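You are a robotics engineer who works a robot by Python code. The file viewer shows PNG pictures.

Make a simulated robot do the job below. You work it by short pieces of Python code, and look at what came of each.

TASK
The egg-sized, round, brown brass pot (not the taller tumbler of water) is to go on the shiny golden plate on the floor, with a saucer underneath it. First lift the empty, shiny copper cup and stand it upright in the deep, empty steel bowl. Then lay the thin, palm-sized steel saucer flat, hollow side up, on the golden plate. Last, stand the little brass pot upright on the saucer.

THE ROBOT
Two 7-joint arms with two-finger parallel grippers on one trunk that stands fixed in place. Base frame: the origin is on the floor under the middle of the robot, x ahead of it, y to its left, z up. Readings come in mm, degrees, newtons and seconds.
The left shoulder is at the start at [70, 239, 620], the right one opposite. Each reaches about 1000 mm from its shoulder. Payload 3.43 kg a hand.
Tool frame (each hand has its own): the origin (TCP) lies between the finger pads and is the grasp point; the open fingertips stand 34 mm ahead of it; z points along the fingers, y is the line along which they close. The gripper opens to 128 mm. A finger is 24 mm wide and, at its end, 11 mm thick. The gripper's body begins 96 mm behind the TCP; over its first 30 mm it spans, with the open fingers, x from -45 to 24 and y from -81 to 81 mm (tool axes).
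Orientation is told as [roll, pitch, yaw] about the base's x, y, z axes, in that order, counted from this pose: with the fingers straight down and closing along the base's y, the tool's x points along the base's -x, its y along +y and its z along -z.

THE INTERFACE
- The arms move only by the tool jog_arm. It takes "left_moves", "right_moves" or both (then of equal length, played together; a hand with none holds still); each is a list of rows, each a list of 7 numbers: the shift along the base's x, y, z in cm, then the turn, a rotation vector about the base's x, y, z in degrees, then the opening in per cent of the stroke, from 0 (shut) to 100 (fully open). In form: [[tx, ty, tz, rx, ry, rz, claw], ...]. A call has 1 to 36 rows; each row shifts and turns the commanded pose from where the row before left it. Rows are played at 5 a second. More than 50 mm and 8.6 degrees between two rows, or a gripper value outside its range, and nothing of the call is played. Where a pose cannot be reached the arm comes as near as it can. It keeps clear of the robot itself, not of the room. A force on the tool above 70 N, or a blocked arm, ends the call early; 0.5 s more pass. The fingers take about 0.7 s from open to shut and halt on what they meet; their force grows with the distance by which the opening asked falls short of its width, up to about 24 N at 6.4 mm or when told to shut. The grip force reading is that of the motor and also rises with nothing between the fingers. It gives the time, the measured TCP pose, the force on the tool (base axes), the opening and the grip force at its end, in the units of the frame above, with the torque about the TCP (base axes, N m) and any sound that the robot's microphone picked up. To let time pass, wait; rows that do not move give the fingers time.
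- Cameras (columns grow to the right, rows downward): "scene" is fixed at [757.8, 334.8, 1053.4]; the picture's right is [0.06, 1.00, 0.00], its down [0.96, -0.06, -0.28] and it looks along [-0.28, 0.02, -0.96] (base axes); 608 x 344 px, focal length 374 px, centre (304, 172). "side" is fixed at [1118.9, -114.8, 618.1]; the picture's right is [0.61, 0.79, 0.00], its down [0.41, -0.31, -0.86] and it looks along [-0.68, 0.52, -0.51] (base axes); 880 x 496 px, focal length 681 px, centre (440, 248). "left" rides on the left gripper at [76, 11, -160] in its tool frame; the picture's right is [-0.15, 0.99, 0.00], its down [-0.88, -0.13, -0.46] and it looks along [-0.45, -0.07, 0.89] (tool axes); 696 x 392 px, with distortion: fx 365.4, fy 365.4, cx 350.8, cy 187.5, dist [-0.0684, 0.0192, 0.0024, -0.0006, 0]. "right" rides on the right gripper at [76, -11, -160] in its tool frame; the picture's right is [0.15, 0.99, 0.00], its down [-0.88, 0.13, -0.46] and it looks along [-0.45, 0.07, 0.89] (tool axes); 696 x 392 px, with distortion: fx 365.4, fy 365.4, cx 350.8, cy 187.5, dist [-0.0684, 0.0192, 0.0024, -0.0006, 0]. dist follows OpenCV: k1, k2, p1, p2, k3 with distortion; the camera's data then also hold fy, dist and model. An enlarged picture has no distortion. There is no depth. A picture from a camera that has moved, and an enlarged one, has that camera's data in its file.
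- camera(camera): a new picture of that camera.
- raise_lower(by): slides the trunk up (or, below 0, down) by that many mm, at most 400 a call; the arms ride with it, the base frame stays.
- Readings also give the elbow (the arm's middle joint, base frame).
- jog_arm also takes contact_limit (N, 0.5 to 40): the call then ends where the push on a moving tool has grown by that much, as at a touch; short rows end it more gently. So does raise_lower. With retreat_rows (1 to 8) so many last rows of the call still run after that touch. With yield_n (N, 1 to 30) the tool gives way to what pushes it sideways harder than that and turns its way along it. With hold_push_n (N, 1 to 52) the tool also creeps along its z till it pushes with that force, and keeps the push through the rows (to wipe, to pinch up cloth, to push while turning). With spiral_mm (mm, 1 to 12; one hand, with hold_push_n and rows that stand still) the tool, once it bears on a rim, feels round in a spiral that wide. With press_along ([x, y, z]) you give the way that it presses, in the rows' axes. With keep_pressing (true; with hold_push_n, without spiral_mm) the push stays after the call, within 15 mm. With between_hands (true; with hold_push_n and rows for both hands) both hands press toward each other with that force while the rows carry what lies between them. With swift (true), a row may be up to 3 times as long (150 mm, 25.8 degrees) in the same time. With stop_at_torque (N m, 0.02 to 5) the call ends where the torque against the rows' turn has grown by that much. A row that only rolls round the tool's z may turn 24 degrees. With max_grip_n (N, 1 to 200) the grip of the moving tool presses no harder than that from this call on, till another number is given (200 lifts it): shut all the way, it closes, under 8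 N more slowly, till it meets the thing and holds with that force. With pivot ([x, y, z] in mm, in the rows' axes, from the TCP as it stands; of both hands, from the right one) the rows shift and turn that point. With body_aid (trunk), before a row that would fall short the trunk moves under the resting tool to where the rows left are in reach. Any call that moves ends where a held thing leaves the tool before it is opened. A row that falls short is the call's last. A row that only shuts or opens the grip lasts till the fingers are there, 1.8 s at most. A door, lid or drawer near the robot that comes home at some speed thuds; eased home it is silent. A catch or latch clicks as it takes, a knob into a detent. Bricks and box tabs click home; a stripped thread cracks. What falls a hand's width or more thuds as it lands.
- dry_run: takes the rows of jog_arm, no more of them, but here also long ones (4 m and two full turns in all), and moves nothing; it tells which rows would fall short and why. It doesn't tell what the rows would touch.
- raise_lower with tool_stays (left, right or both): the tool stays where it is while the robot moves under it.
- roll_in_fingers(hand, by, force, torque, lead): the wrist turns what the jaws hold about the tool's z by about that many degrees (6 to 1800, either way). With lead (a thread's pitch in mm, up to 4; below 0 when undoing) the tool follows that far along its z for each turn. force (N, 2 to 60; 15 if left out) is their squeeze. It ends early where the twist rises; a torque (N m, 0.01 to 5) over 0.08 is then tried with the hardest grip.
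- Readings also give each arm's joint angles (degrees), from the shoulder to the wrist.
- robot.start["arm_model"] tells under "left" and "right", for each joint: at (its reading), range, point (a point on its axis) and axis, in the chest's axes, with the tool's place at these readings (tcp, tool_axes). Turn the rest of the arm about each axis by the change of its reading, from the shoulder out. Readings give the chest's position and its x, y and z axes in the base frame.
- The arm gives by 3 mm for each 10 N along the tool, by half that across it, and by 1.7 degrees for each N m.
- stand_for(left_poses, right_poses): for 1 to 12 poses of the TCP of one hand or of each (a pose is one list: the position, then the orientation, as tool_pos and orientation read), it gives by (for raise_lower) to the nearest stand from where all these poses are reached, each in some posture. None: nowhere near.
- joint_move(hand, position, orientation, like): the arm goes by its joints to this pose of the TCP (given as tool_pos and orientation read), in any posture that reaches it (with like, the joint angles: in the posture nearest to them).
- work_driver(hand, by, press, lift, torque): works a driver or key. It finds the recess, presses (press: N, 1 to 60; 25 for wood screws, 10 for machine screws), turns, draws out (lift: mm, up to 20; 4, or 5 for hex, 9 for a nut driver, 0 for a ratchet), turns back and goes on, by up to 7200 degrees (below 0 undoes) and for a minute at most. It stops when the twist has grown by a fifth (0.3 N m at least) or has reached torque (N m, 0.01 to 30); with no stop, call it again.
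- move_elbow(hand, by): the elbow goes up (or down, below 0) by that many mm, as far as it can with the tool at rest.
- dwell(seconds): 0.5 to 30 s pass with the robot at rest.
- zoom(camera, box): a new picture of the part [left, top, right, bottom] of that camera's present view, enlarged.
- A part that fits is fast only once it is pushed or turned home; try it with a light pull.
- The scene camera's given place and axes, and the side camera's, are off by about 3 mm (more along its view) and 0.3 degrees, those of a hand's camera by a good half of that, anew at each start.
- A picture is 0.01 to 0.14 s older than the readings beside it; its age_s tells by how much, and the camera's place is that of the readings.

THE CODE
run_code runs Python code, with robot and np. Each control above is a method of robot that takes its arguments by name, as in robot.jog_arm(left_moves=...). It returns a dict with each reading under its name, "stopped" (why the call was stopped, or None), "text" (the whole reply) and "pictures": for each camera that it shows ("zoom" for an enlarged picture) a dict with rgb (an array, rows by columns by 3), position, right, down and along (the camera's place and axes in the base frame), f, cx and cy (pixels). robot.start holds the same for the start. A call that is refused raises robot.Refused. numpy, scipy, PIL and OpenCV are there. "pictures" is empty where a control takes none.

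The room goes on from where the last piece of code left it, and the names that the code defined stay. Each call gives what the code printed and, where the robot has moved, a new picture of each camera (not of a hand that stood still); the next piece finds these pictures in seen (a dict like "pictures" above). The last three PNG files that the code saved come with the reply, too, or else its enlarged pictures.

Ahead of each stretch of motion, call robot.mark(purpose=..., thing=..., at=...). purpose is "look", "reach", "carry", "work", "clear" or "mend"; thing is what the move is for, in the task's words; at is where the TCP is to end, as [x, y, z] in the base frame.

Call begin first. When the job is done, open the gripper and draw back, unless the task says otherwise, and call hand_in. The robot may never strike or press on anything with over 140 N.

Request:
begin()

```text
The code runs in /workdir/runs/start0.
clock: 0.0
left_tool_pos: [380.4, 471.5, 269.5]
left_orientation: [-0.1, 0.2, 0.0]
left_force: [0.0, -0.5, -0.4]
left_wrist_torque: [0.0, 0.05, -0.01]
left_finger_gap: 128.0
left_grip_force: 0.1
left_joint angles: [-3.5, 59.3, 6.8, 128.1, 66.3, -110.3, 31.0]
left_elbow: [88.2, 609.8, 403.8]
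right_tool_pos: [519.8, 35.9, 263.9]
right_orientation: [-0.1, 0.0, -0.1]
right_force: [-0.5, 0.0, -0.1]
right_wrist_torque: [0.03, -0.01, -0.01]
right_finger_gap: 127.9
right_grip_force: 0.1
right_joint angles: [53.0, 6.9, -61.7, 101.4, 54.5, -115.3, 76.8]
right_elbow: [421.0, -261.5, 373.3]
trunk travel left (down, up): [-100.0, 840.0]
chest position: [2.5, 0.5, 618.4]
chest axes: [[1.0, 0.0004, -0.003], [-0.0004, 1.0, -0.0019], [0.003, 0.0019, 1.0]]
at 0 s; pictures: scene, right, left, side
```

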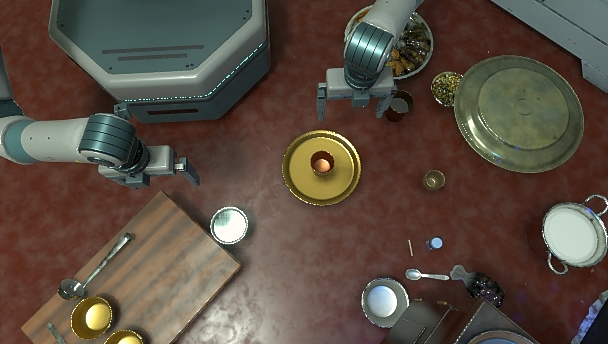

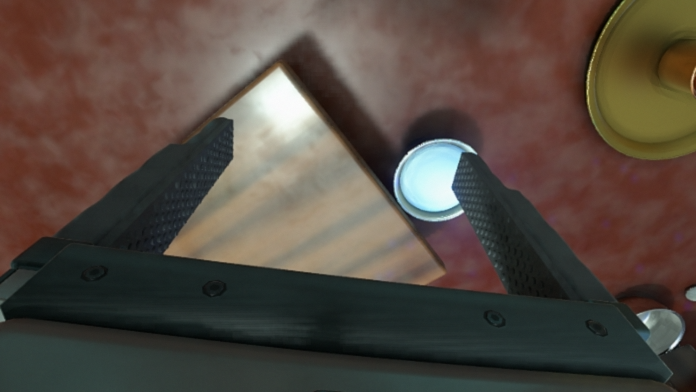

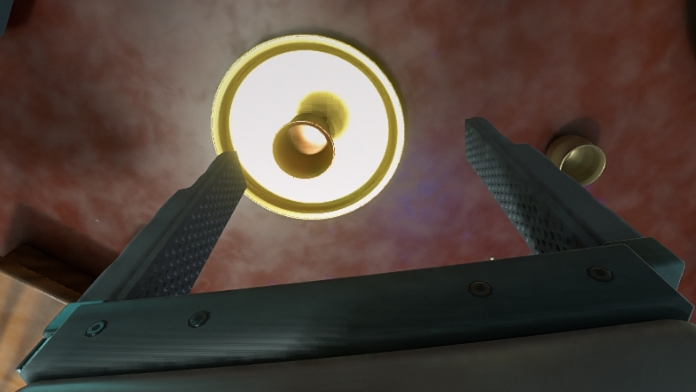

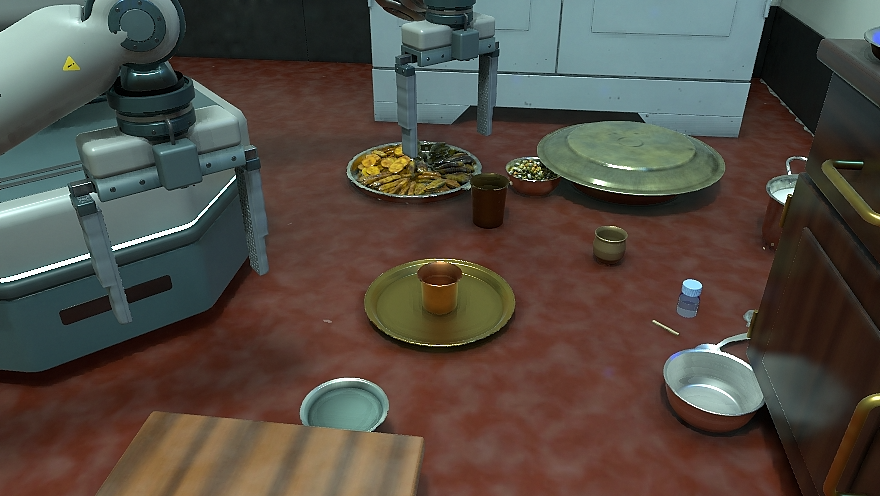

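```python
import numpy as np, cv2
from PIL import Image
print(robot.start.keys())
for k,v in robot.start['pictures'].items():
    print(k,{a:(b if a!='rgb' else b.shape) for a,b in v.items()})
print(robot.start['arm_model'])
Z={}
def zm(cam,box,name):
    r=robot.zoom(camera=cam,box=box)
    p=r['pictures']['zoom']; Z[name]=p
    Image.fromarray(p['rgb']).save(name+'.png')
    print(name,{a:(b if a!='rgb' else b.shape) for a,b in p.items()})
    return p
zm('scene',[270,120,380,215],'sc_plate')
zm('scene',[345,255,455,344],'sc_bowl')
zm('side',[640,300,800,450],'sd_bowl')
```

```text
dict_keys(['stopped', 'text', 'clock', 'left_tool_pos', 'left_orientation', 'left_force', 'left_wrist_torque', 'left_finger_gap', 'left_grip_force', 'left_joint angles', 'left_elbow', 'right_tool_pos', 'right_orientation', 'right_force', 'right_wrist_torque', 'right_finger_gap', 'right_grip_force', 'right_joint angles', 'right_elbow', 'trunk travel left (down, up)', 'chest position', 'chest axes', 'pictures', 'arm_model'])
scene {'position': array([ 757.8,  334.8, 1053.4]), 'right': array([0.0624, 0.998 , 0.    ]), 'down': array([ 0.9583, -0.06  , -0.2793]), 'along': array([-0.2787,  0.0174, -0.9602]), 'f': 373.9, 'cx': 304.0, 'cy': 172.0, 'age_s': 0.125, 'rgb': (344, 608, 3)}
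right {'position': array([444.3,  26.7, 422.3]), 'right': array([-0.1467,  0.9892, -0.0027]), 'down': array([0.8808, 0.1318, 0.4547]), 'along': array([ 0.4501,  0.0644, -0.8907]), 'f': 365.4, 'cx': 350.8, 'cy': 187.5, 'fy': 365.4, 'dist': array([-0.0684,  0.0192,  0.0024, -0.0006,  0.    ]), 'model': 'radial', 'age_s': 0.02, 'rgb': (392, 696, 3)}
left {'position': array([305.2, 482.6, 428.3]), 'right': array([ 1.449e-01,  9.895e-01, -6.000e-04]), 'down': array([ 0.8813, -0.1288,  0.4546]), 'along': array([ 0.4497, -0.0664, -0.8907]), 'f': 365.4, 'cx': 350.8, 'cy': 187.5, 'fy': 365.4, 'dist': array([-0.0684,  0.0192,  0.0024, -0.0006,  0.    ]), 'model': 'radial', 'age_s': 0.017, 'rgb': (392, 696, 3)}
side {'position': array([1118.9, -114.8,  618.1]), 'right': array([0.6102, 0.7922, 0.    ]), 'down': array([ 0.4073, -0.3137, -0.8577]), 'along': array([-0.6795,  0.5234, -0.5141]), 'f': 681.4, 'cx': 440.0, 'cy': 248.0, 'age_s': 0.094, 'rgb': (496, 880, 3)}
{'left': {'at': [-3.49, 59.28, 6.85, 128.12, 66.29, -110.28, 30.98], 'range': [[-66.0, 170.0], [-23.0, 147.0], [-147.0, 147.0], [2.0, 144.0], [-164.0, 164.0], [-115.0, 115.0], [-172.0, 172.0]], 'point': [[68.1, 162.1, 0.9], [68.1, 238.3, 1.0], [64.3, 348.9, -64.3], [88.0, 609.0, -215.3], [193.8, 580.2, -189.8], [377.6, 469.6, -109.9], [377.8, 469.7, -164.9]], 'axis': [[0.0, -1.0, -0.0019], [0.9983, 0.0001, -0.0579], [0.0296, -0.8606, 0.5084], [0.0696, -0.5056, -0.86], [-0.8027, 0.4834, -0.3492], [-0.5143, -0.8576, -0.005], [-0.0049, -0.0028, 1.0]], 'slides': [False, False, False, False, False, False, False], 'tcp': [378.7, 470.2, -345.9], 'tool_axes': [[-1.0, -0.0005, -0.0049], [-0.0006, 1.0, 0.0028], [0.0049, 0.0028, -1.0]]}, 'right': {'at': [52.99, 6.85, -61.66, 101.39, 54.48, -115.26, 76.78], 'range': [[-66.0, 170.0],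 [-23.0, 147.0], [-147.0, 147.0], [2.0, 144.0], [-164.0, 164.0], [-115.0, 115.0], [-172.0, 172.0]], 'point': [[68.1, -164.5, 0.3], [68.1, -240.6, 0.1], [170.3, -255.8, -76.4], [420.6, -262.7, -244.6], [470.4, -166.2, -215.3], [517.2, 35.1, -116.8], [517.5, 35.3, -171.8]], 'axis': [[0.0, -1.0, -0.0019], [-0.5995, 0.0015, -0.8004], [0.7947, -0.1182, -0.5954], [0.4823, -0.4727, 0.7375], [0.2044, 0.8794, 0.43], [0.9735, -0.2286, 0.0047], [0.0054, 0.0025, -1.0]], 'slides': [False, False, False, False, False, False, False], 'tcp': [518.5, 35.7, -352.8], 'tool_axes': [[-1.0, -0.0001, -0.0054], [-0.0001, 1.0, 0.0025], [0.0054, 0.0025, -1.0]]}}
sc_plate {'position': array([ 757.8,  334.8, 1053.4]), 'right': array([0.0624, 0.998 , 0.    ]), 'down': array([ 0.9583, -0.06  , -0.2793]), 'along': array([-0.2787,  0.0174, -0.9602]), 'f': 1354.0, 'cx': 228.0, 'cy': 188.3, 'age_s': 0.125, 'rgb': (344, 608, 3)}
sc_bowl {'position': array([ 757.8,  334.8, 1053.4]), 'right': array([0.0624, 0.998 , 0.    ]), 'down': array([ 0.9583, -0.06  , -0.2793]), 'along': array([-0.2787,  0.0174, -0.9602]), 'f': 1445.3, 'cx': -67.1, 'cy': -320.8, 'age_s': 0.125, 'rgb': (344, 608, 3)}
sd_bowl {'position': array([1118.9, -114.8,  618.1]), 'right': array([0.6102, 0.7922, 0.    ]), 'down': array([ 0.4073, -0.3137, -0.8577]), 'along': array([-0.6795,  0.5234, -0.5141]), 'f': 2253.1, 'cx': -485.9, 'cy': -171.9, 'age_s': 0.094, 'rgb': (496, 880, 3)}
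at 0 s; pictures: sc_plate.png, sc_bowl.png, sd_bowl.png
```

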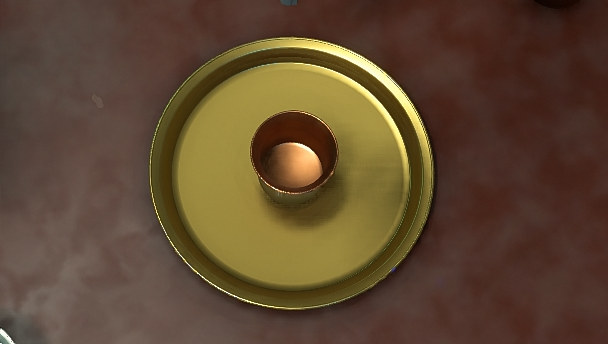

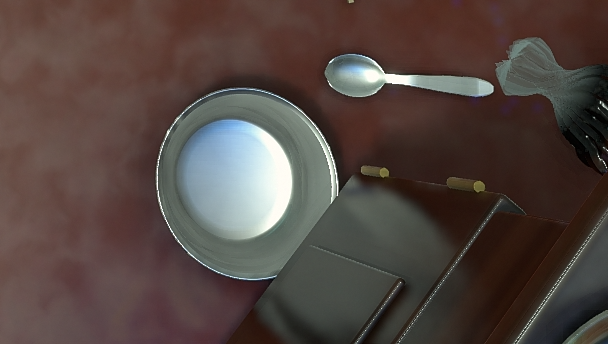

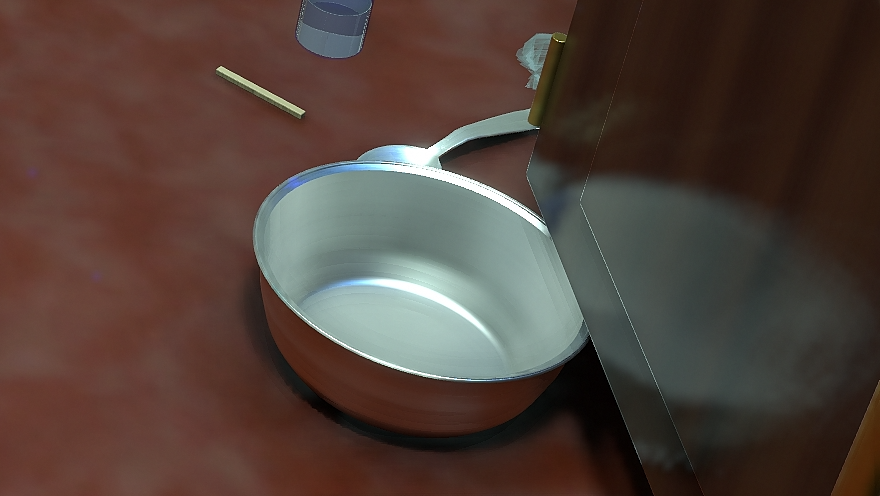

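```python
zm('side',[355,245,525,355],'sd_plate')
zm('side',[285,365,405,440],'sd_saucer')
zm('side',[570,215,650,275],'sd_pot')
```

```text
sd_plate {'position': array([1118.9, -114.8,  618.1]), 'right': array([0.6102, 0.7922, 0.    ]), 'down': array([ 0.4073, -0.3137, -0.8577]), 'along': array([-0.6795,  0.5234, -0.5141]), 'f': 3072.4, 'cx': 440.0, 'cy': 13.5, 'age_s': 0.094, 'rgb': (496, 880, 3)}
sd_saucer {'position': array([1118.9, -114.8,  618.1]), 'right': array([0.6102, 0.7922, 0.    ]), 'down': array([ 0.4073, -0.3137, -0.8577]), 'along': array([-0.6795,  0.5234, -0.5141]), 'f': 4506.2, 'cx': 1068.3, 'cy': -773.8, 'age_s': 0.094, 'rgb': (496, 880, 3)}
sd_pot {'position': array([1118.9, -114.8,  618.1]), 'right': array([0.6102, 0.7922, 0.    ]), 'down': array([ 0.4073, -0.3137, -0.8577]), 'along': array([-0.6795,  0.5234, -0.5141]), 'f': 5632.7, 'cx': -965.3, 'cy': 272.8, 'age_s': 0.094, 'rgb': (496, 880, 3)}
at 0 s; pictures: sd_plate.png, sd_saucer.png, sd_pot.png
```

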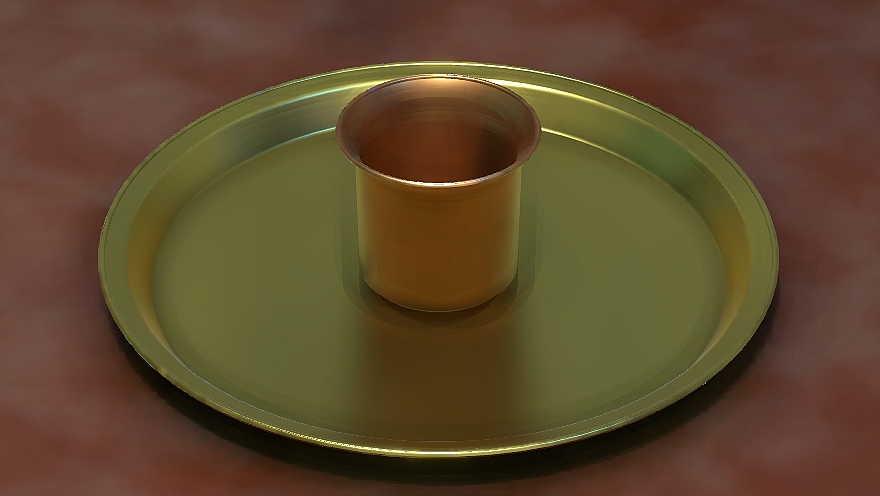

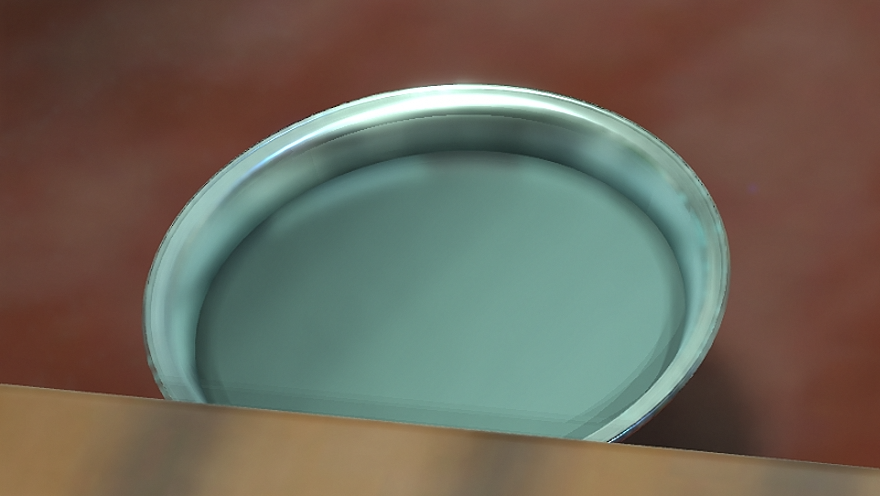

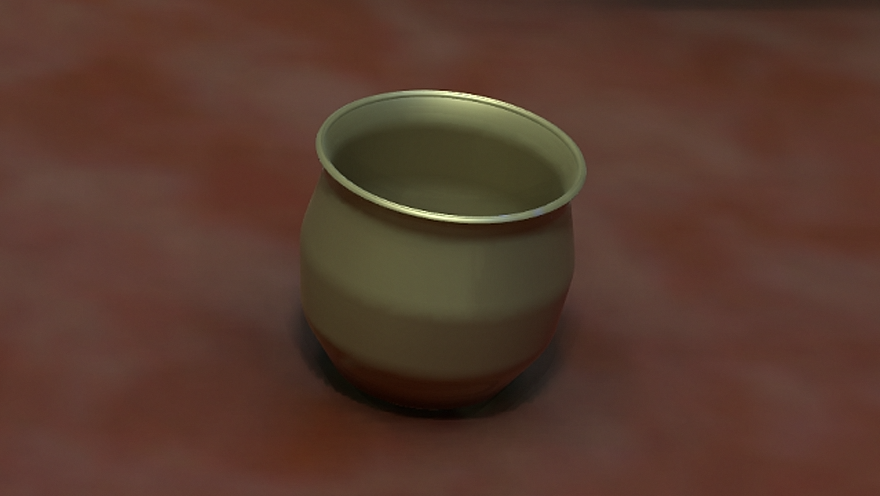

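```python
zm('scene',[190,195,270,255],'sc_saucer')
zm('scene',[400,150,470,210],'sc_pot')
zm('scene',[340,200,608,344],'sc_cab')
```

```text
sc_saucer {'position': array([ 757.8,  334.8, 1053.4]), 'right': array([0.0624, 0.998 , 0.    ]), 'down': array([ 0.9583, -0.06  , -0.2793]), 'along': array([-0.2787,  0.0174, -0.9602]), 'f': 2143.8, 'cx': 728.3, 'cy': -131.9, 'age_s': 0.125, 'rgb': (344, 608, 3)}
sc_pot {'position': array([ 757.8,  334.8, 1053.4]), 'right': array([0.0624, 0.998 , 0.    ]), 'down': array([ 0.9583, -0.06  , -0.2793]), 'along': array([-0.2787,  0.0174, -0.9602]), 'f': 2143.8, 'cx': -447.1, 'cy': 126.1, 'age_s': 0.125, 'rgb': (344, 608, 3)}
sc_cab {'position': array([ 757.8,  334.8, 1053.4]), 'right': array([0.0624, 0.998 , 0.    ]), 'down': array([ 0.9583, -0.06  , -0.2793]), 'along': array([-0.2787,  0.0174, -0.9602]), 'f': 848.3, 'cx': -81.7, 'cy': -46.2, 'age_s': 0.125, 'rgb': (344, 608, 3)}
at 0 s; pictures: sc_saucer.png, sc_pot.png, sc_cab.png
```

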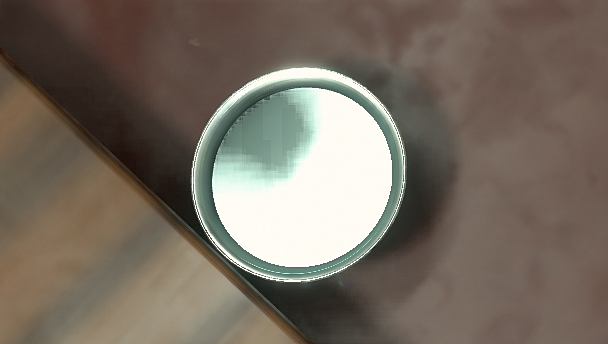

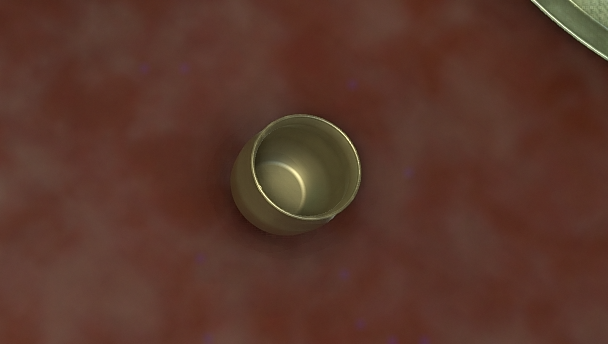

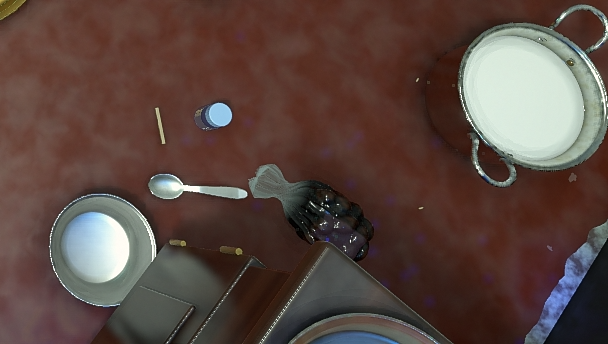

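```python
from scipy.optimize import least_squares
def ray(p,uv):
    u,v=uv
    if 'dist' in p and p['dist'] is not None and np.any(p['dist']):
        K=np.array([[p['f'],0,p['cx']],[0,p.get('fy',p['f']),p['cy']],[0,0,1.]])
        x,y=cv2.undistortPoints(np.array([[[u,v]]],float),K,np.array(p['dist'],float))[0,0]
    else:
        x=(u-p['cx'])/p['f']; y=(v-p['cy'])/p['f']
    d=x*np.array(p['right'])+y*np.array(p['down'])+np.array(p['along'])
    return np.array(p['position'],float), d/np.linalg.norm(d)
def onz(p,uv,z):
    o,d=ray(p,uv); return o+d*(z-o[2])/d[2]
def proj(p,P):
    P=np.atleast_2d(P)-np.array(p['position'])
    c=np.stack([P@np.array(p['right']),P@np.array(p['down']),P@np.array(p['along'])],1)
    x=c[:,0]/c[:,2]; y=c[:,1]/c[:,2]
    if 'dist' in p and p['dist'] is not None and np.any(p['dist']):
        k1,k2,p1,p2,k3=p['dist']; r2=x*x+y*y; s=1+k1*r2+k2*r2*r2+k3*r2**3
        x,y=x*s+2*p1*x*y+p2*(r2+2*x*x), y*s+p1*(r2+2*y*y)+2*p2*x*y
    return np.stack([p['cx']+p['f']*x,p['cy']+p.get('fy',p['f'])*y],1)
def tri(obs):
    A=np.zeros((3,3));b=np.zeros(3)
    for p,uv in obs:
        o,d=ray(p,uv); M=np.eye(3)-np.outer(d,d); A+=M; b+=M@o
    X=np.linalg.solve(A,b)
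    return X,[np.round(proj(p,X)[0]-uv,1) for p,uv in obs]
def fitc(obs,x0):
    def f(x):
        r=[]
        for p,pts in obs:
            for uv in pts:
                P=onz(p,uv,x[2]); r.append(np.hypot(P[0]-x[0],P[1]-x[1])-x[3])
        return r
    s=least_squares(f,x0); return np.round(s.x,1),np.round(s.fun,1)
print('cup',fitc([(Z['sc_plate'],[(250.5,151),(294,111),(338.5,151),(294,193)]),(Z['sd_plate'],[(336,130),(438,74),(541,130),(438,187)])],[450,400,70,30]))
print('plate',fitc([(Z['sc_plate'],[(150,172),(293,38),(435,172),(293,309)]),(Z['sd_plate'],[(98,260),(438,62),(779,260),(438,458)])],[450,400,20,110]))
print('saucer',fitc([(Z['sc_saucer'],[(192,178),(303,68),(406,170),(295,282)]),(Z['sd_saucer'],[(143,320),(465,84),(731,265),(620,440),(165,398),(300,115),(640,128)])],[600,130,20,50]))
print('pot',fitc([(Z['sc_pot'],[(252,163),(302,114),(361,170),(310,219)]),(Z['sd_pot'],[(316,143),(430,90),(587,170),(475,223)])],[450,700,50,25]))
print('bowl',fitc([(Z['sc_bowl'],[(156,181),(243,88),(338,186),(255,279)]),(Z['sd_bowl'],[(253,238),(365,160),(480,381),(585,345),(530,210),(330,337)])],[800,550,60,65]))
```

```text
cup (array([443.9, 405.2,  62.9,  33.7]), array([-0.3, -1. ,  0.5, -0.4,  0.7,  0.5, -0.3,  0.4]))
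plate (array([444.2, 405.3,  17.6, 114.2]), array([-1. , -1.4,  0.5, -0.5,  1.3,  0.8, -0.4,  0.7]))
saucer (array([604.9, 146. ,  69.2,  49.5]), array([-1.3, -1. ,  0.4,  0.2,  0.3, -0.1, -0.1,  0.2,  0.7,  1.4, -0.6]))
pot (array([510.4, 715.1,  53.4,  26.6]), array([-0.3, -0.3, -0.4, -0.3,  0.1,  0.5,  0.2,  0.5]))
bowl (array([822.7, 537.2,  51. ,  59.8]), array([ 0. , -0.2, -0.4, -0.9,  0.2,  0.2,  0.2,  0.8,  0.2, -0.1]))
at 0 s; pictures: none, as the robot has not moved
```

```python
zm('right',[360,90,520,250],'r_saucer')
zm('left',[520,100,640,210],'l_pot')
zm('left',[200,25,420,225],'l_plate')
```

```text
r_saucer {'position': array([444.3,  26.7, 422.3]), 'right': array([-0.1467,  0.9892, -0.0027]), 'down': array([0.8808, 0.1318, 0.4547]), 'along': array([ 0.4501,  0.0644, -0.8907]), 'f': 873.0, 'cx': 130.5, 'cy': 238.3, 'age_s': 0.02, 'rgb': (390, 696, 3)}
l_pot {'position': array([305.2, 482.6, 428.3]), 'right': array([ 1.449e-01,  9.895e-01, -6.000e-04]), 'down': array([ 0.8813, -0.1288,  0.4546]), 'along': array([ 0.4497, -0.0664, -0.8907]), 'f': 1240.0, 'cx': -456.4, 'cy': 312.2, 'age_s': 0.017, 'rgb': (390, 696, 3)}
l_plate {'position': array([305.2, 482.6, 428.3]), 'right': array([ 1.449e-01,  9.895e-01, -6.000e-04]), 'down': array([ 0.8813, -0.1288,  0.4546]), 'along': array([ 0.4497, -0.0664, -0.8907]), 'f': 695.1, 'cx': 427.9, 'cy': 317.6, 'age_s': 0.017, 'rgb': (390, 696, 3)}
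at 0 s; pictures: r_saucer.png, l_pot.png, l_plate.png
```

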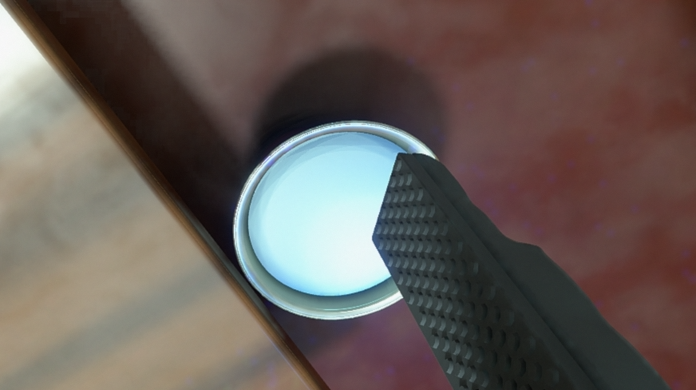

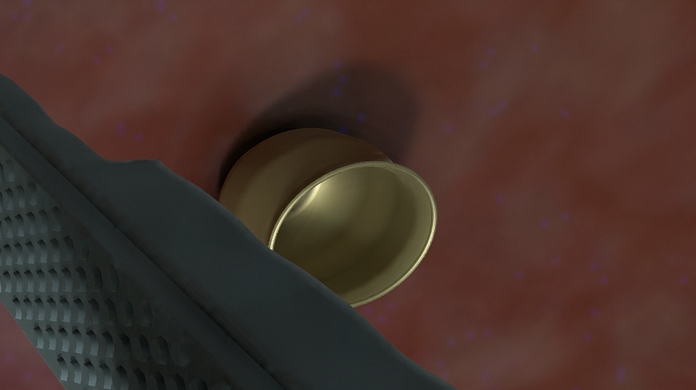

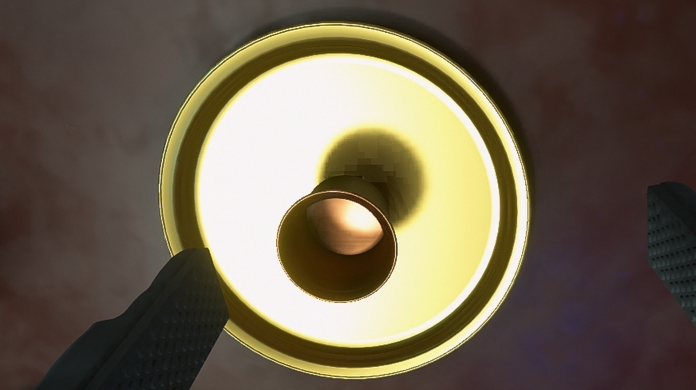

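```python
def gam(name,g=0.5,out=None):
    a=Z[name]['rgb'].astype(float)/255
    Image.fromarray((a**g*255).astype(np.uint8)).save(out or name+'_g.png')
zm('right',[385,100,485,200],'r_saucer2'); gam('r_saucer2',0.45)
zm('side',[270,350,440,496],'sd_saucer2'); gam('sd_saucer2',0.6)
gam('sc_saucer',0.45)
S=robot.start['pictures']
print(fitc([(Z['sc_saucer'],[(192,178),(303,68),(406,170),(295,282)]),(Z['sd_saucer'],[(143,320),(465,84),(731,265),(620,440),(165,398),(300,115),(640,128)]),(Z['r_saucer'],[(233,232),(350,121),(335,320),(400,300),(435,156),(270,155)])],[600,130,20,50]))
print('corner A',tri([(S['scene'],(162,192)),(S['side'],(154,412)),(S['right'],(281,61))]))
print('corner B',tri([(S['scene'],(241,266)),(S['side'],(424,437)),(S['right'],(446,273))]))
```

```text
r_saucer2 {'position': array([444.3,  26.7, 422.3]), 'right': array([-0.1467,  0.9892, -0.0027]), 'down': array([0.8808, 0.1318, 0.4547]), 'along': array([ 0.4501,  0.0644, -0.8907]), 'f': 1403.7, 'cx': 20.6, 'cy': 341.4, 'age_s': 0.02, 'rgb': (390, 696, 3)}
sd_saucer2 {'position': array([1118.9, -114.8,  618.1]), 'right': array([0.6102, 0.7922, 0.    ]), 'down': array([ 0.4073, -0.3137, -0.8577]), 'along': array([-0.6795,  0.5234, -0.5141]), 'f': 2314.8, 'cx': 728.8, 'cy': -346.5, 'age_s': 0.094, 'rgb': (496, 880, 3)}
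(array([603.7, 146.4,  67.8,  49.7]), array([-0.8, -2.2, -0.3,  1.1,  0.1,  0.1,  0. ,  0. ,  0.3,  1.5, -0.4,
       -0.3,  0.9, -0.2, -0.2,  0.5, -0. ]))
corner A (array([502.41876158, -29.07335934,  84.00296234]), [array([-0.4, -2. ]), array([1.5, 2.2]), array([-0.3,  4. ])])
corner B (array([710.52454026, 179.2777849 ,  87.06054832]), [array([-0. , -0.8]), array([0.3, 1.5]), array([0.3, 1.1])])
at 0 s; pictures: sd_saucer2.png, sd_saucer2_g.png, sc_saucer_g.png
```

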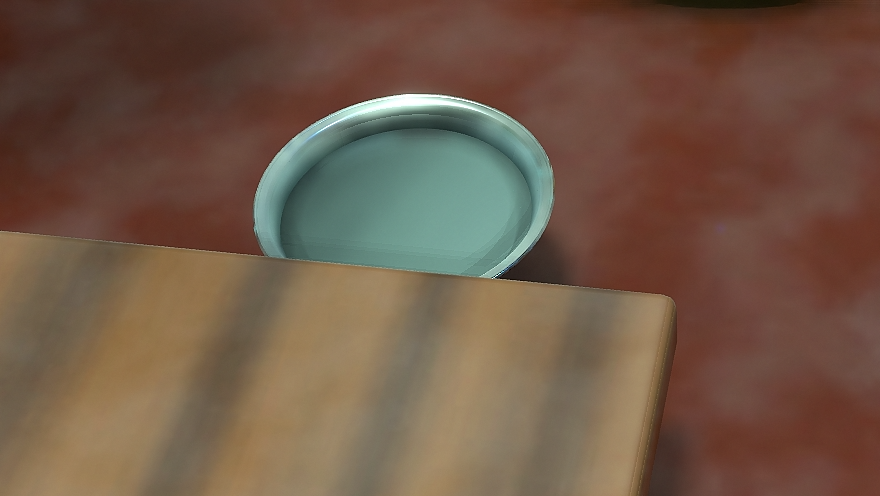

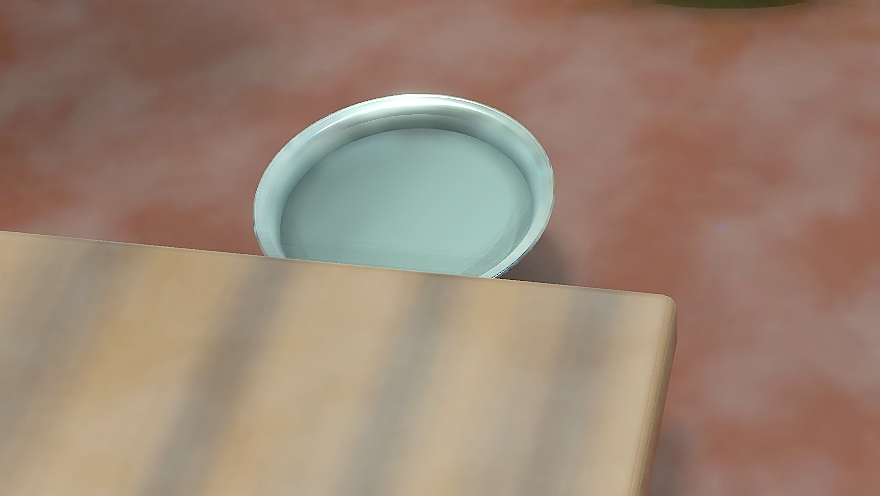

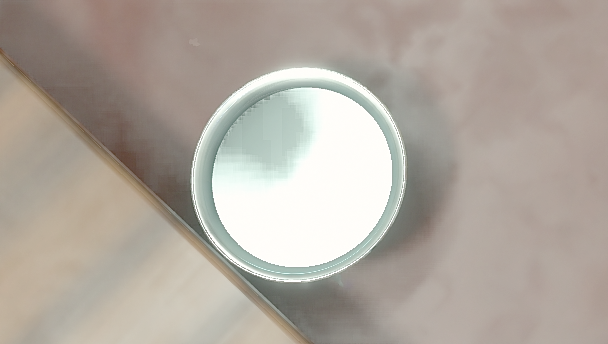

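View /workdir/runs/start0/r_saucer2_g.png

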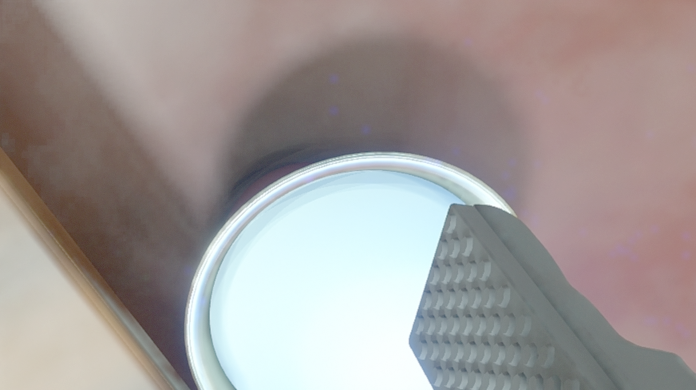

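```python
zm('side',[700,0,880,200],'sd_cabtop')
zm('side',[700,180,880,496],'sd_cabbot')
print('cab door corner',tri([(Z['sc_bowl'],(353,175)),(Z['sd_bowl'],(527,175))]))
print('panel corner',tri([(Z['sc_bowl'],(312,245)),(Z['sd_bowl'],(580,203))]))
print('hinge top',tri([(Z['sc_bowl'],(385,173)),(Z['sd_bowl'],(560,37))]))
print('cab top corner',tri([(Z['sc_cab'],(326,240)),(S['side'],(822,40))]))
print('saucer floor',fitc([(Z['sc_saucer'],[(212,180),(303,87),(392,177),(302,267)]),(Z['sd_saucer'],[(196,345),(470,151),(686,290),(300,197),(600,182)]),(Z['r_saucer'],[(248,220),(350,132),(335,296)])],[600,130,50,40]))
print('bowl floor',fitc([(Z['sc_bowl'],[(177,180),(235,120),(293,180),(235,240)]),(Z['sd_bowl'],[(380,282),(302,305),(470,312),(503,355)])],[822,537,5,40]))
print('plate floor',fitc([(Z['sc_plate'],[(174,175),(292,63),(409,175),(292,290)]),(Z['sd_plate'],[(153,275),(727,275),(335,128),(545,130)]),(Z['l_plate'],[(197,200),(335,54),(499,205),(340,345)])],[444,405,5,95]))
print('cup',fitc([(Z['sc_plate'],[(250.5,151),(294,111),(338.5,151),(294,193)]),(Z['sd_plate'],[(336,130),(438,74),(541,130),(438,187)]),(Z['l_plate'],[(276,243),(335,191),(397,247),(340,302)])],[450,400,70,30]))
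print('plate',fitc([(Z['sc_plate'],[(150,172),(293,38),(435,172),(293,309)]),(Z['sd_plate'],[(98,260),(438,62),(779,260),(438,458)]),(Z['l_plate'],[(159,195),(335,22),(529,200),(345,378)])],[450,400,20,110]))
print('pot',fitc([(Z['sc_pot'],[(252,163),(302,114),(361,170),(310,219)]),(Z['sd_pot'],[(316,143),(430,90),(587,170),(475,223)]),(Z['l_pot'],[(269,245),(375,161),(437,215),(355,306)])],[450,700,50,25]))
```

```text
sd_cabtop {'position': array([1118.9, -114.8,  618.1]), 'right': array([0.6102, 0.7922, 0.    ]), 'down': array([ 0.4073, -0.3137, -0.8577]), 'along': array([-0.6795,  0.5234, -0.5141]), 'f': 1689.8, 'cx': -211.2, 'cy': 615.0, 'age_s': 0.094, 'rgb': (496, 880, 3)}
sd_cabbot {'position': array([1118.9, -114.8,  618.1]), 'right': array([0.6102, 0.7922, 0.    ]), 'down': array([ 0.4073, -0.3137, -0.8577]), 'along': array([-0.6795,  0.5234, -0.5141]), 'f': 1069.5, 'cx': 189.4, 'cy': 106.7, 'age_s': 0.094, 'rgb': (496, 880, 3)}
cab door corner (array([822.1391199 , 605.20398992,  58.34643247]), [array([0. , 0.2]), array([-0.3, -0. ])])
panel corner (array([859.34849196, 565.00957829,  90.32406295]), [array([-0.2, -0. ]), array([0.1, 0. ])])
hinge top (array([818.19816695, 608.06928241, 120.27117186]), [array([-0. ,  0.2]), array([-0.3, -0. ])])
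cab top corner (array([802.21257088, 610.60412236, 445.40958398]), [array([1.6, 2.1]), array([-1.8,  0.3])])
saucer floor (array([604. , 146.4,  58.7,  41.9]), array([-0.1, -1.3, -0.2,  1. ,  0.1,  0.5, -0.2,  0.4, -0.1, -0.4,  0.7,
       -0.6]))
bowl floor (array([823.3, 538.1,   7.1,  39.2]), array([ 0.6, -0.1,  0.4, -0.4, -0.6, -0.3,  1.2, -0.8]))
plate floor (array([440.8, 408.6,   1.1,  96.8]), array([ 0.9, -3.3, -3.7,  2.1,  2.1,  0.6,  2.2,  0.3, -2.9,  1.1,  2.1,
       -1.6]))
cup (array([441.1, 407.9,  59.7,  33.9]), array([ 2. , -3. , -2. ,  1.6,  1.2,  1.4, -0.9, -0.5, -1.8,  0.8,  2.6,
       -1.4]))
plate (array([441.2, 408.1,  14. , 114.8]), array([ 1.3, -3.8, -2.1,  1.5,  1.7,  1.9, -0.8, -0.3, -1.9,  1.5,  2.2,
       -1.1]))
pot (array([508.1, 719.7,  50.8,  27. ]), array([ 2.8, -2.3, -3.9,  1.6,  0.7,  0.1, -0.9,  0.5, -3.9,  1.6,  3.9,
       -0.1]))
at 0 s; pictures: sd_cabtop.png, sd_cabbot.png
```

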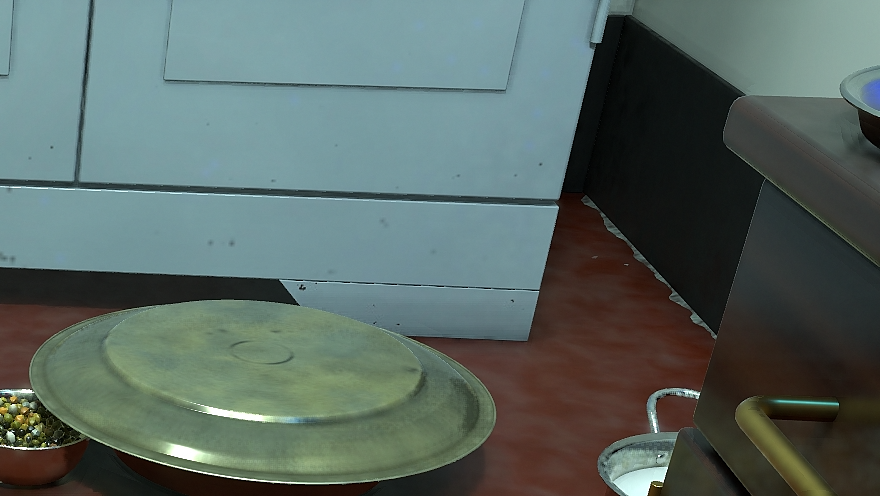

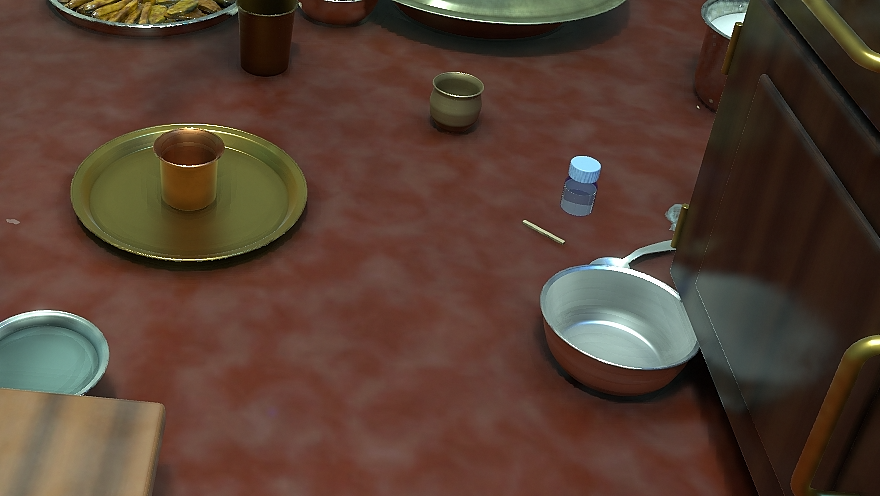

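```python
from scipy.spatial.transform import Rotation as Rot
import os
def rawzoom(cam,box):
    return robot.zoom(camera=cam,box=box)['pictures']['zoom']
xs=np.arange(200,900,1.0); ys=np.arange(-50,900,1.0)
GX,GY=np.meshgrid(xs,ys,indexing='ij')
GP=np.stack([GX.ravel(),GY.ravel(),np.zeros(GX.size)],1)
def ortho(p):
    uv=proj(p,GP).astype(np.float32)
    d=(GP-p['position'])@p['along']
    rr=np.hypot((GP-p['position'])@p['right'],(GP-p['position'])@p['down'])/d
    uv[(d<=0)|(rr>1.4)]=-100
    return cv2.remap(p['rgb'],uv[:,0].reshape(GX.shape),uv[:,1].reshape(GX.shape),cv2.INTER_CUBIC)
O={k:ortho(S[k]) for k in S}
im=np.vstack([np.hstack([O['scene'],O['side']]),np.hstack([O['left'],O['right']])])
Image.fromarray(((im/255.)**0.7*255).astype(np.uint8)).save('ortho.png')
```

```text
at 0 s; pictures: ortho.png
```

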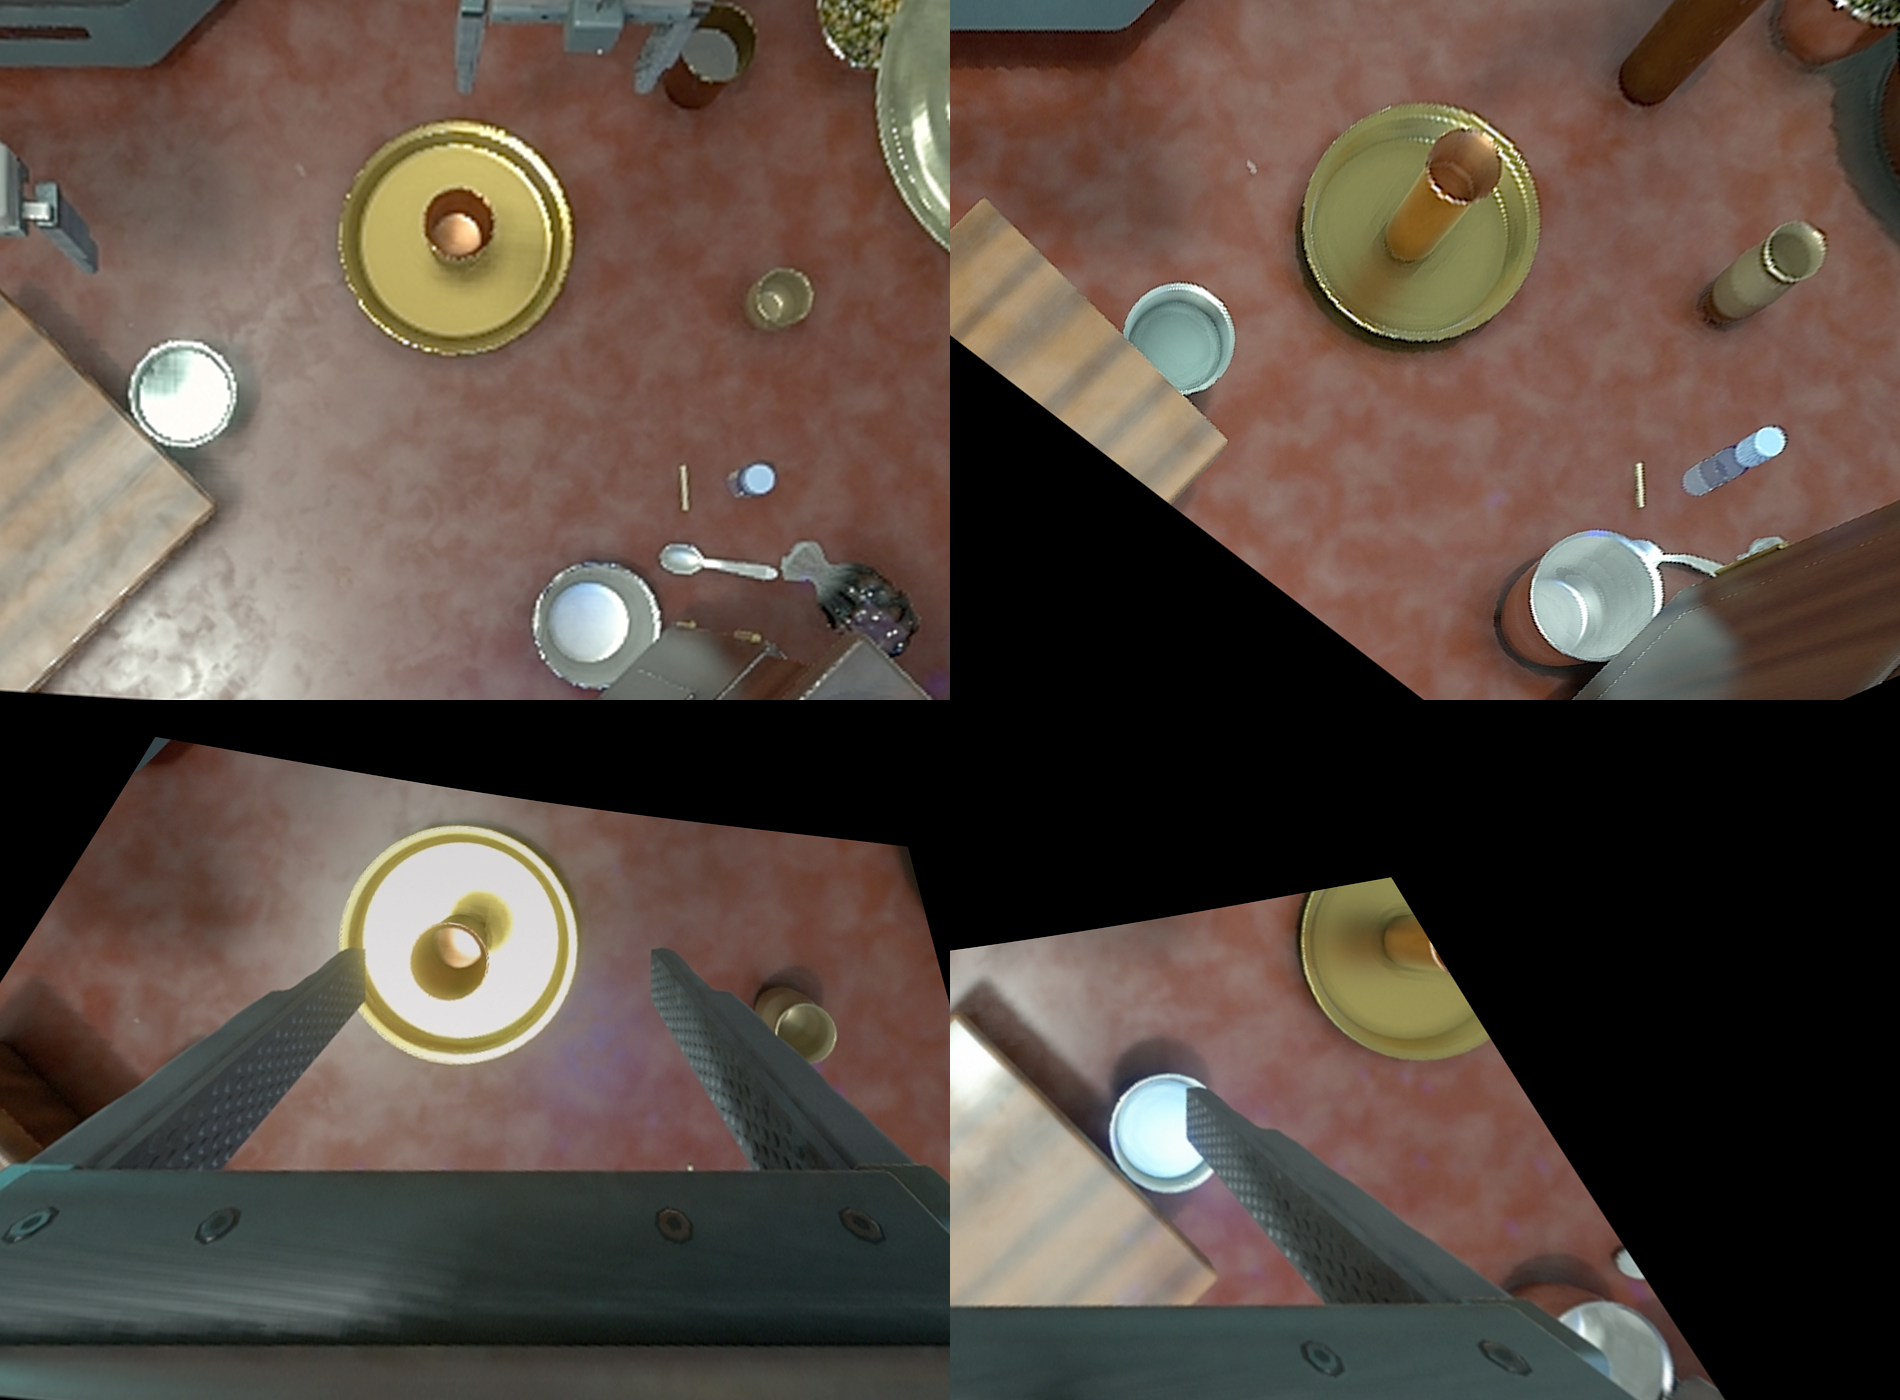

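```python
from scipy.ndimage import gaussian_filter as gf
def feat(o):
    o=o.astype(np.float32)+4
    g=np.log(o[...,1])
    return (gf(g,1.5)-gf(g,9)).astype(np.float32)
def floormask(o):
    o=o.astype(float)
    m=(o[...,0]>o[...,1]*1.08)&(o[...,0]>40)&(o[...,2]>o[...,1]*0.72)&(o[...,2]<o[...,1]*1.25)
    return m
F={k:feat(O[k]) for k in O}; M={k:floormask(O[k]) for k in O}
def match(Fa,Fb,Ma,Mb,h=26,s=14,step=26,thr=0.72):
    out=[]
    for i in range(h+s,Fa.shape[0]-h-s,step):
        for j in range(h+s,Fa.shape[1]-h-s,step):
            if Ma[i-h-6:i+h+6,j-h-6:j+h+6].mean()<0.995 or Mb[i-h-s:i+h+s,j-h-s:j+h+s].mean()<0.995: continue
            r=cv2.matchTemplate(Fb[i-h-s:i+h+s,j-h-s:j+h+s],Fa[i-h:i+h,j-h:j+h],cv2.TM_CCOEFF_NORMED)
            a,b=np.unravel_index(r.argmax(),r.shape)
            if r.max()<thr or min(a,b)==0 or max(a,b)==2*s: continue
            da=(r[a-1,b]-r[a+1,b])/(2*(r[a-1,b]-2*r[a,b]+r[a+1,b])); db=(r[a,b-1]-r[a,b+1])/(2*(r[a,b-1]-2*r[a,b]+r[a,b+1]))
            out.append((xs[i],ys[j],a-s+da,b-s+db,r.max()))
    return np.array(out).reshape(-1,5)
MT={}
for a,b in [('side','scene'),('left','scene'),('right','scene'),('left','side'),('right','side'),('left','right')]:
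    m=match(F[a],F[b],M[a],M[b]); MT[a,b]=m
    print(a,b,len(m), np.round(np.median(m,0),1) if len(m) else '', np.round(m.std(0),1) if len(m) else '')
```

```text
side scene 101 [630.  432.    1.2  -2.4   0.8] [1.618e+02 1.370e+02 1.000e+00 7.000e-01 1.000e-01]
left scene 28 [604.  406.    3.6  -6.1   0.9] [131.  144.5   0.9   0.6   0. ]
right scene 22 [6.30e+02 4.32e+02 1.40e+00 2.00e-01 8.00e-01] [31.1 49.6  0.5  0.5  0. ]
left side 30 [604.  497.    1.4  -4.1   0.9] [1.191e+02 1.874e+02 8.000e-01 9.000e-01 1.000e-01]
right side 19 [6.56e+02 4.58e+02 2.00e-01 2.40e+00 1.00e+00] [29.3 47.8  0.3  0.5  0. ]
left right 15 [604.  380.    2.2  -5.2   0.9] [ 66.1 140.6   0.8   0.7   0. ]
at 0 s; pictures: none, as the robot has not moved
```

```python
zm('left',[200,130,280,210],'l_f1'); zm('left',[440,100,520,180],'l_f2'); zm('side',[385,90,515,170],'sd_lf')
def Rtool(rpy):
    return Rot.from_euler('xyz',rpy,degrees=True).as_matrix()@np.diag([-1.,1,-1])
st=robot.start
RL=Rtool(st['left_orientation']); PL=np.array(st['left_tool_pos'])
def overlay(name,pts,out=None,g=0.6,p=None):
    p=p or Z[name]; im=((p['rgb']/255.)**g*255).astype(np.uint8).copy()
    for uv in proj(p,np.array(pts)):
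        if np.all(np.abs(uv)<5000): cv2.circle(im,(int(round(uv[0]*16-8)),int(round(uv[1]*16-8))),24,(255,0,0),-1,cv2.LINE_AA,4)
    Image.fromarray(im).save(out or name+'_o.png')
tips=[PL+RL@np.array([x,y,z]) for x in(-12,12) for y in(-64,64) for z in (34,20,0)]
for n in ['l_f1','l_f2','sd_lf']: overlay(n,tips)
```

```text
l_f1 {'position': array([305.2, 482.6, 428.3]), 'right': array([ 1.449e-01,  9.895e-01, -6.000e-04]), 'down': array([ 0.8813, -0.1288,  0.4546]), 'along': array([ 0.4497, -0.0664, -0.8907]), 'f': 1757.6, 'cx': 886.0, 'cy': 280.9, 'age_s': 0.017, 'rgb': (390, 696, 3)}
l_f2 {'position': array([305.2, 482.6, 428.3]), 'right': array([ 1.449e-01,  9.895e-01, -6.000e-04]), 'down': array([ 0.8813, -0.1288,  0.4546]), 'along': array([ 0.4497, -0.0664, -0.8907]), 'f': 1736.6, 'cx': -275.4, 'cy': 425.4, 'age_s': 0.017, 'rgb': (390, 696, 3)}
sd_lf {'position': array([1118.9, -114.8,  618.1]), 'right': array([0.6102, 0.7922, 0.    ]), 'down': array([ 0.4073, -0.3137, -0.8577]), 'along': array([-0.6795,  0.5234, -0.5141]), 'f': 4224.5, 'cx': 378.0, 'cy': 979.6, 'age_s': 0.094, 'rgb': (496, 880, 3)}
at 0 s; pictures: l_f1_o.png, l_f2_o.png, sd_lf_o.png
```

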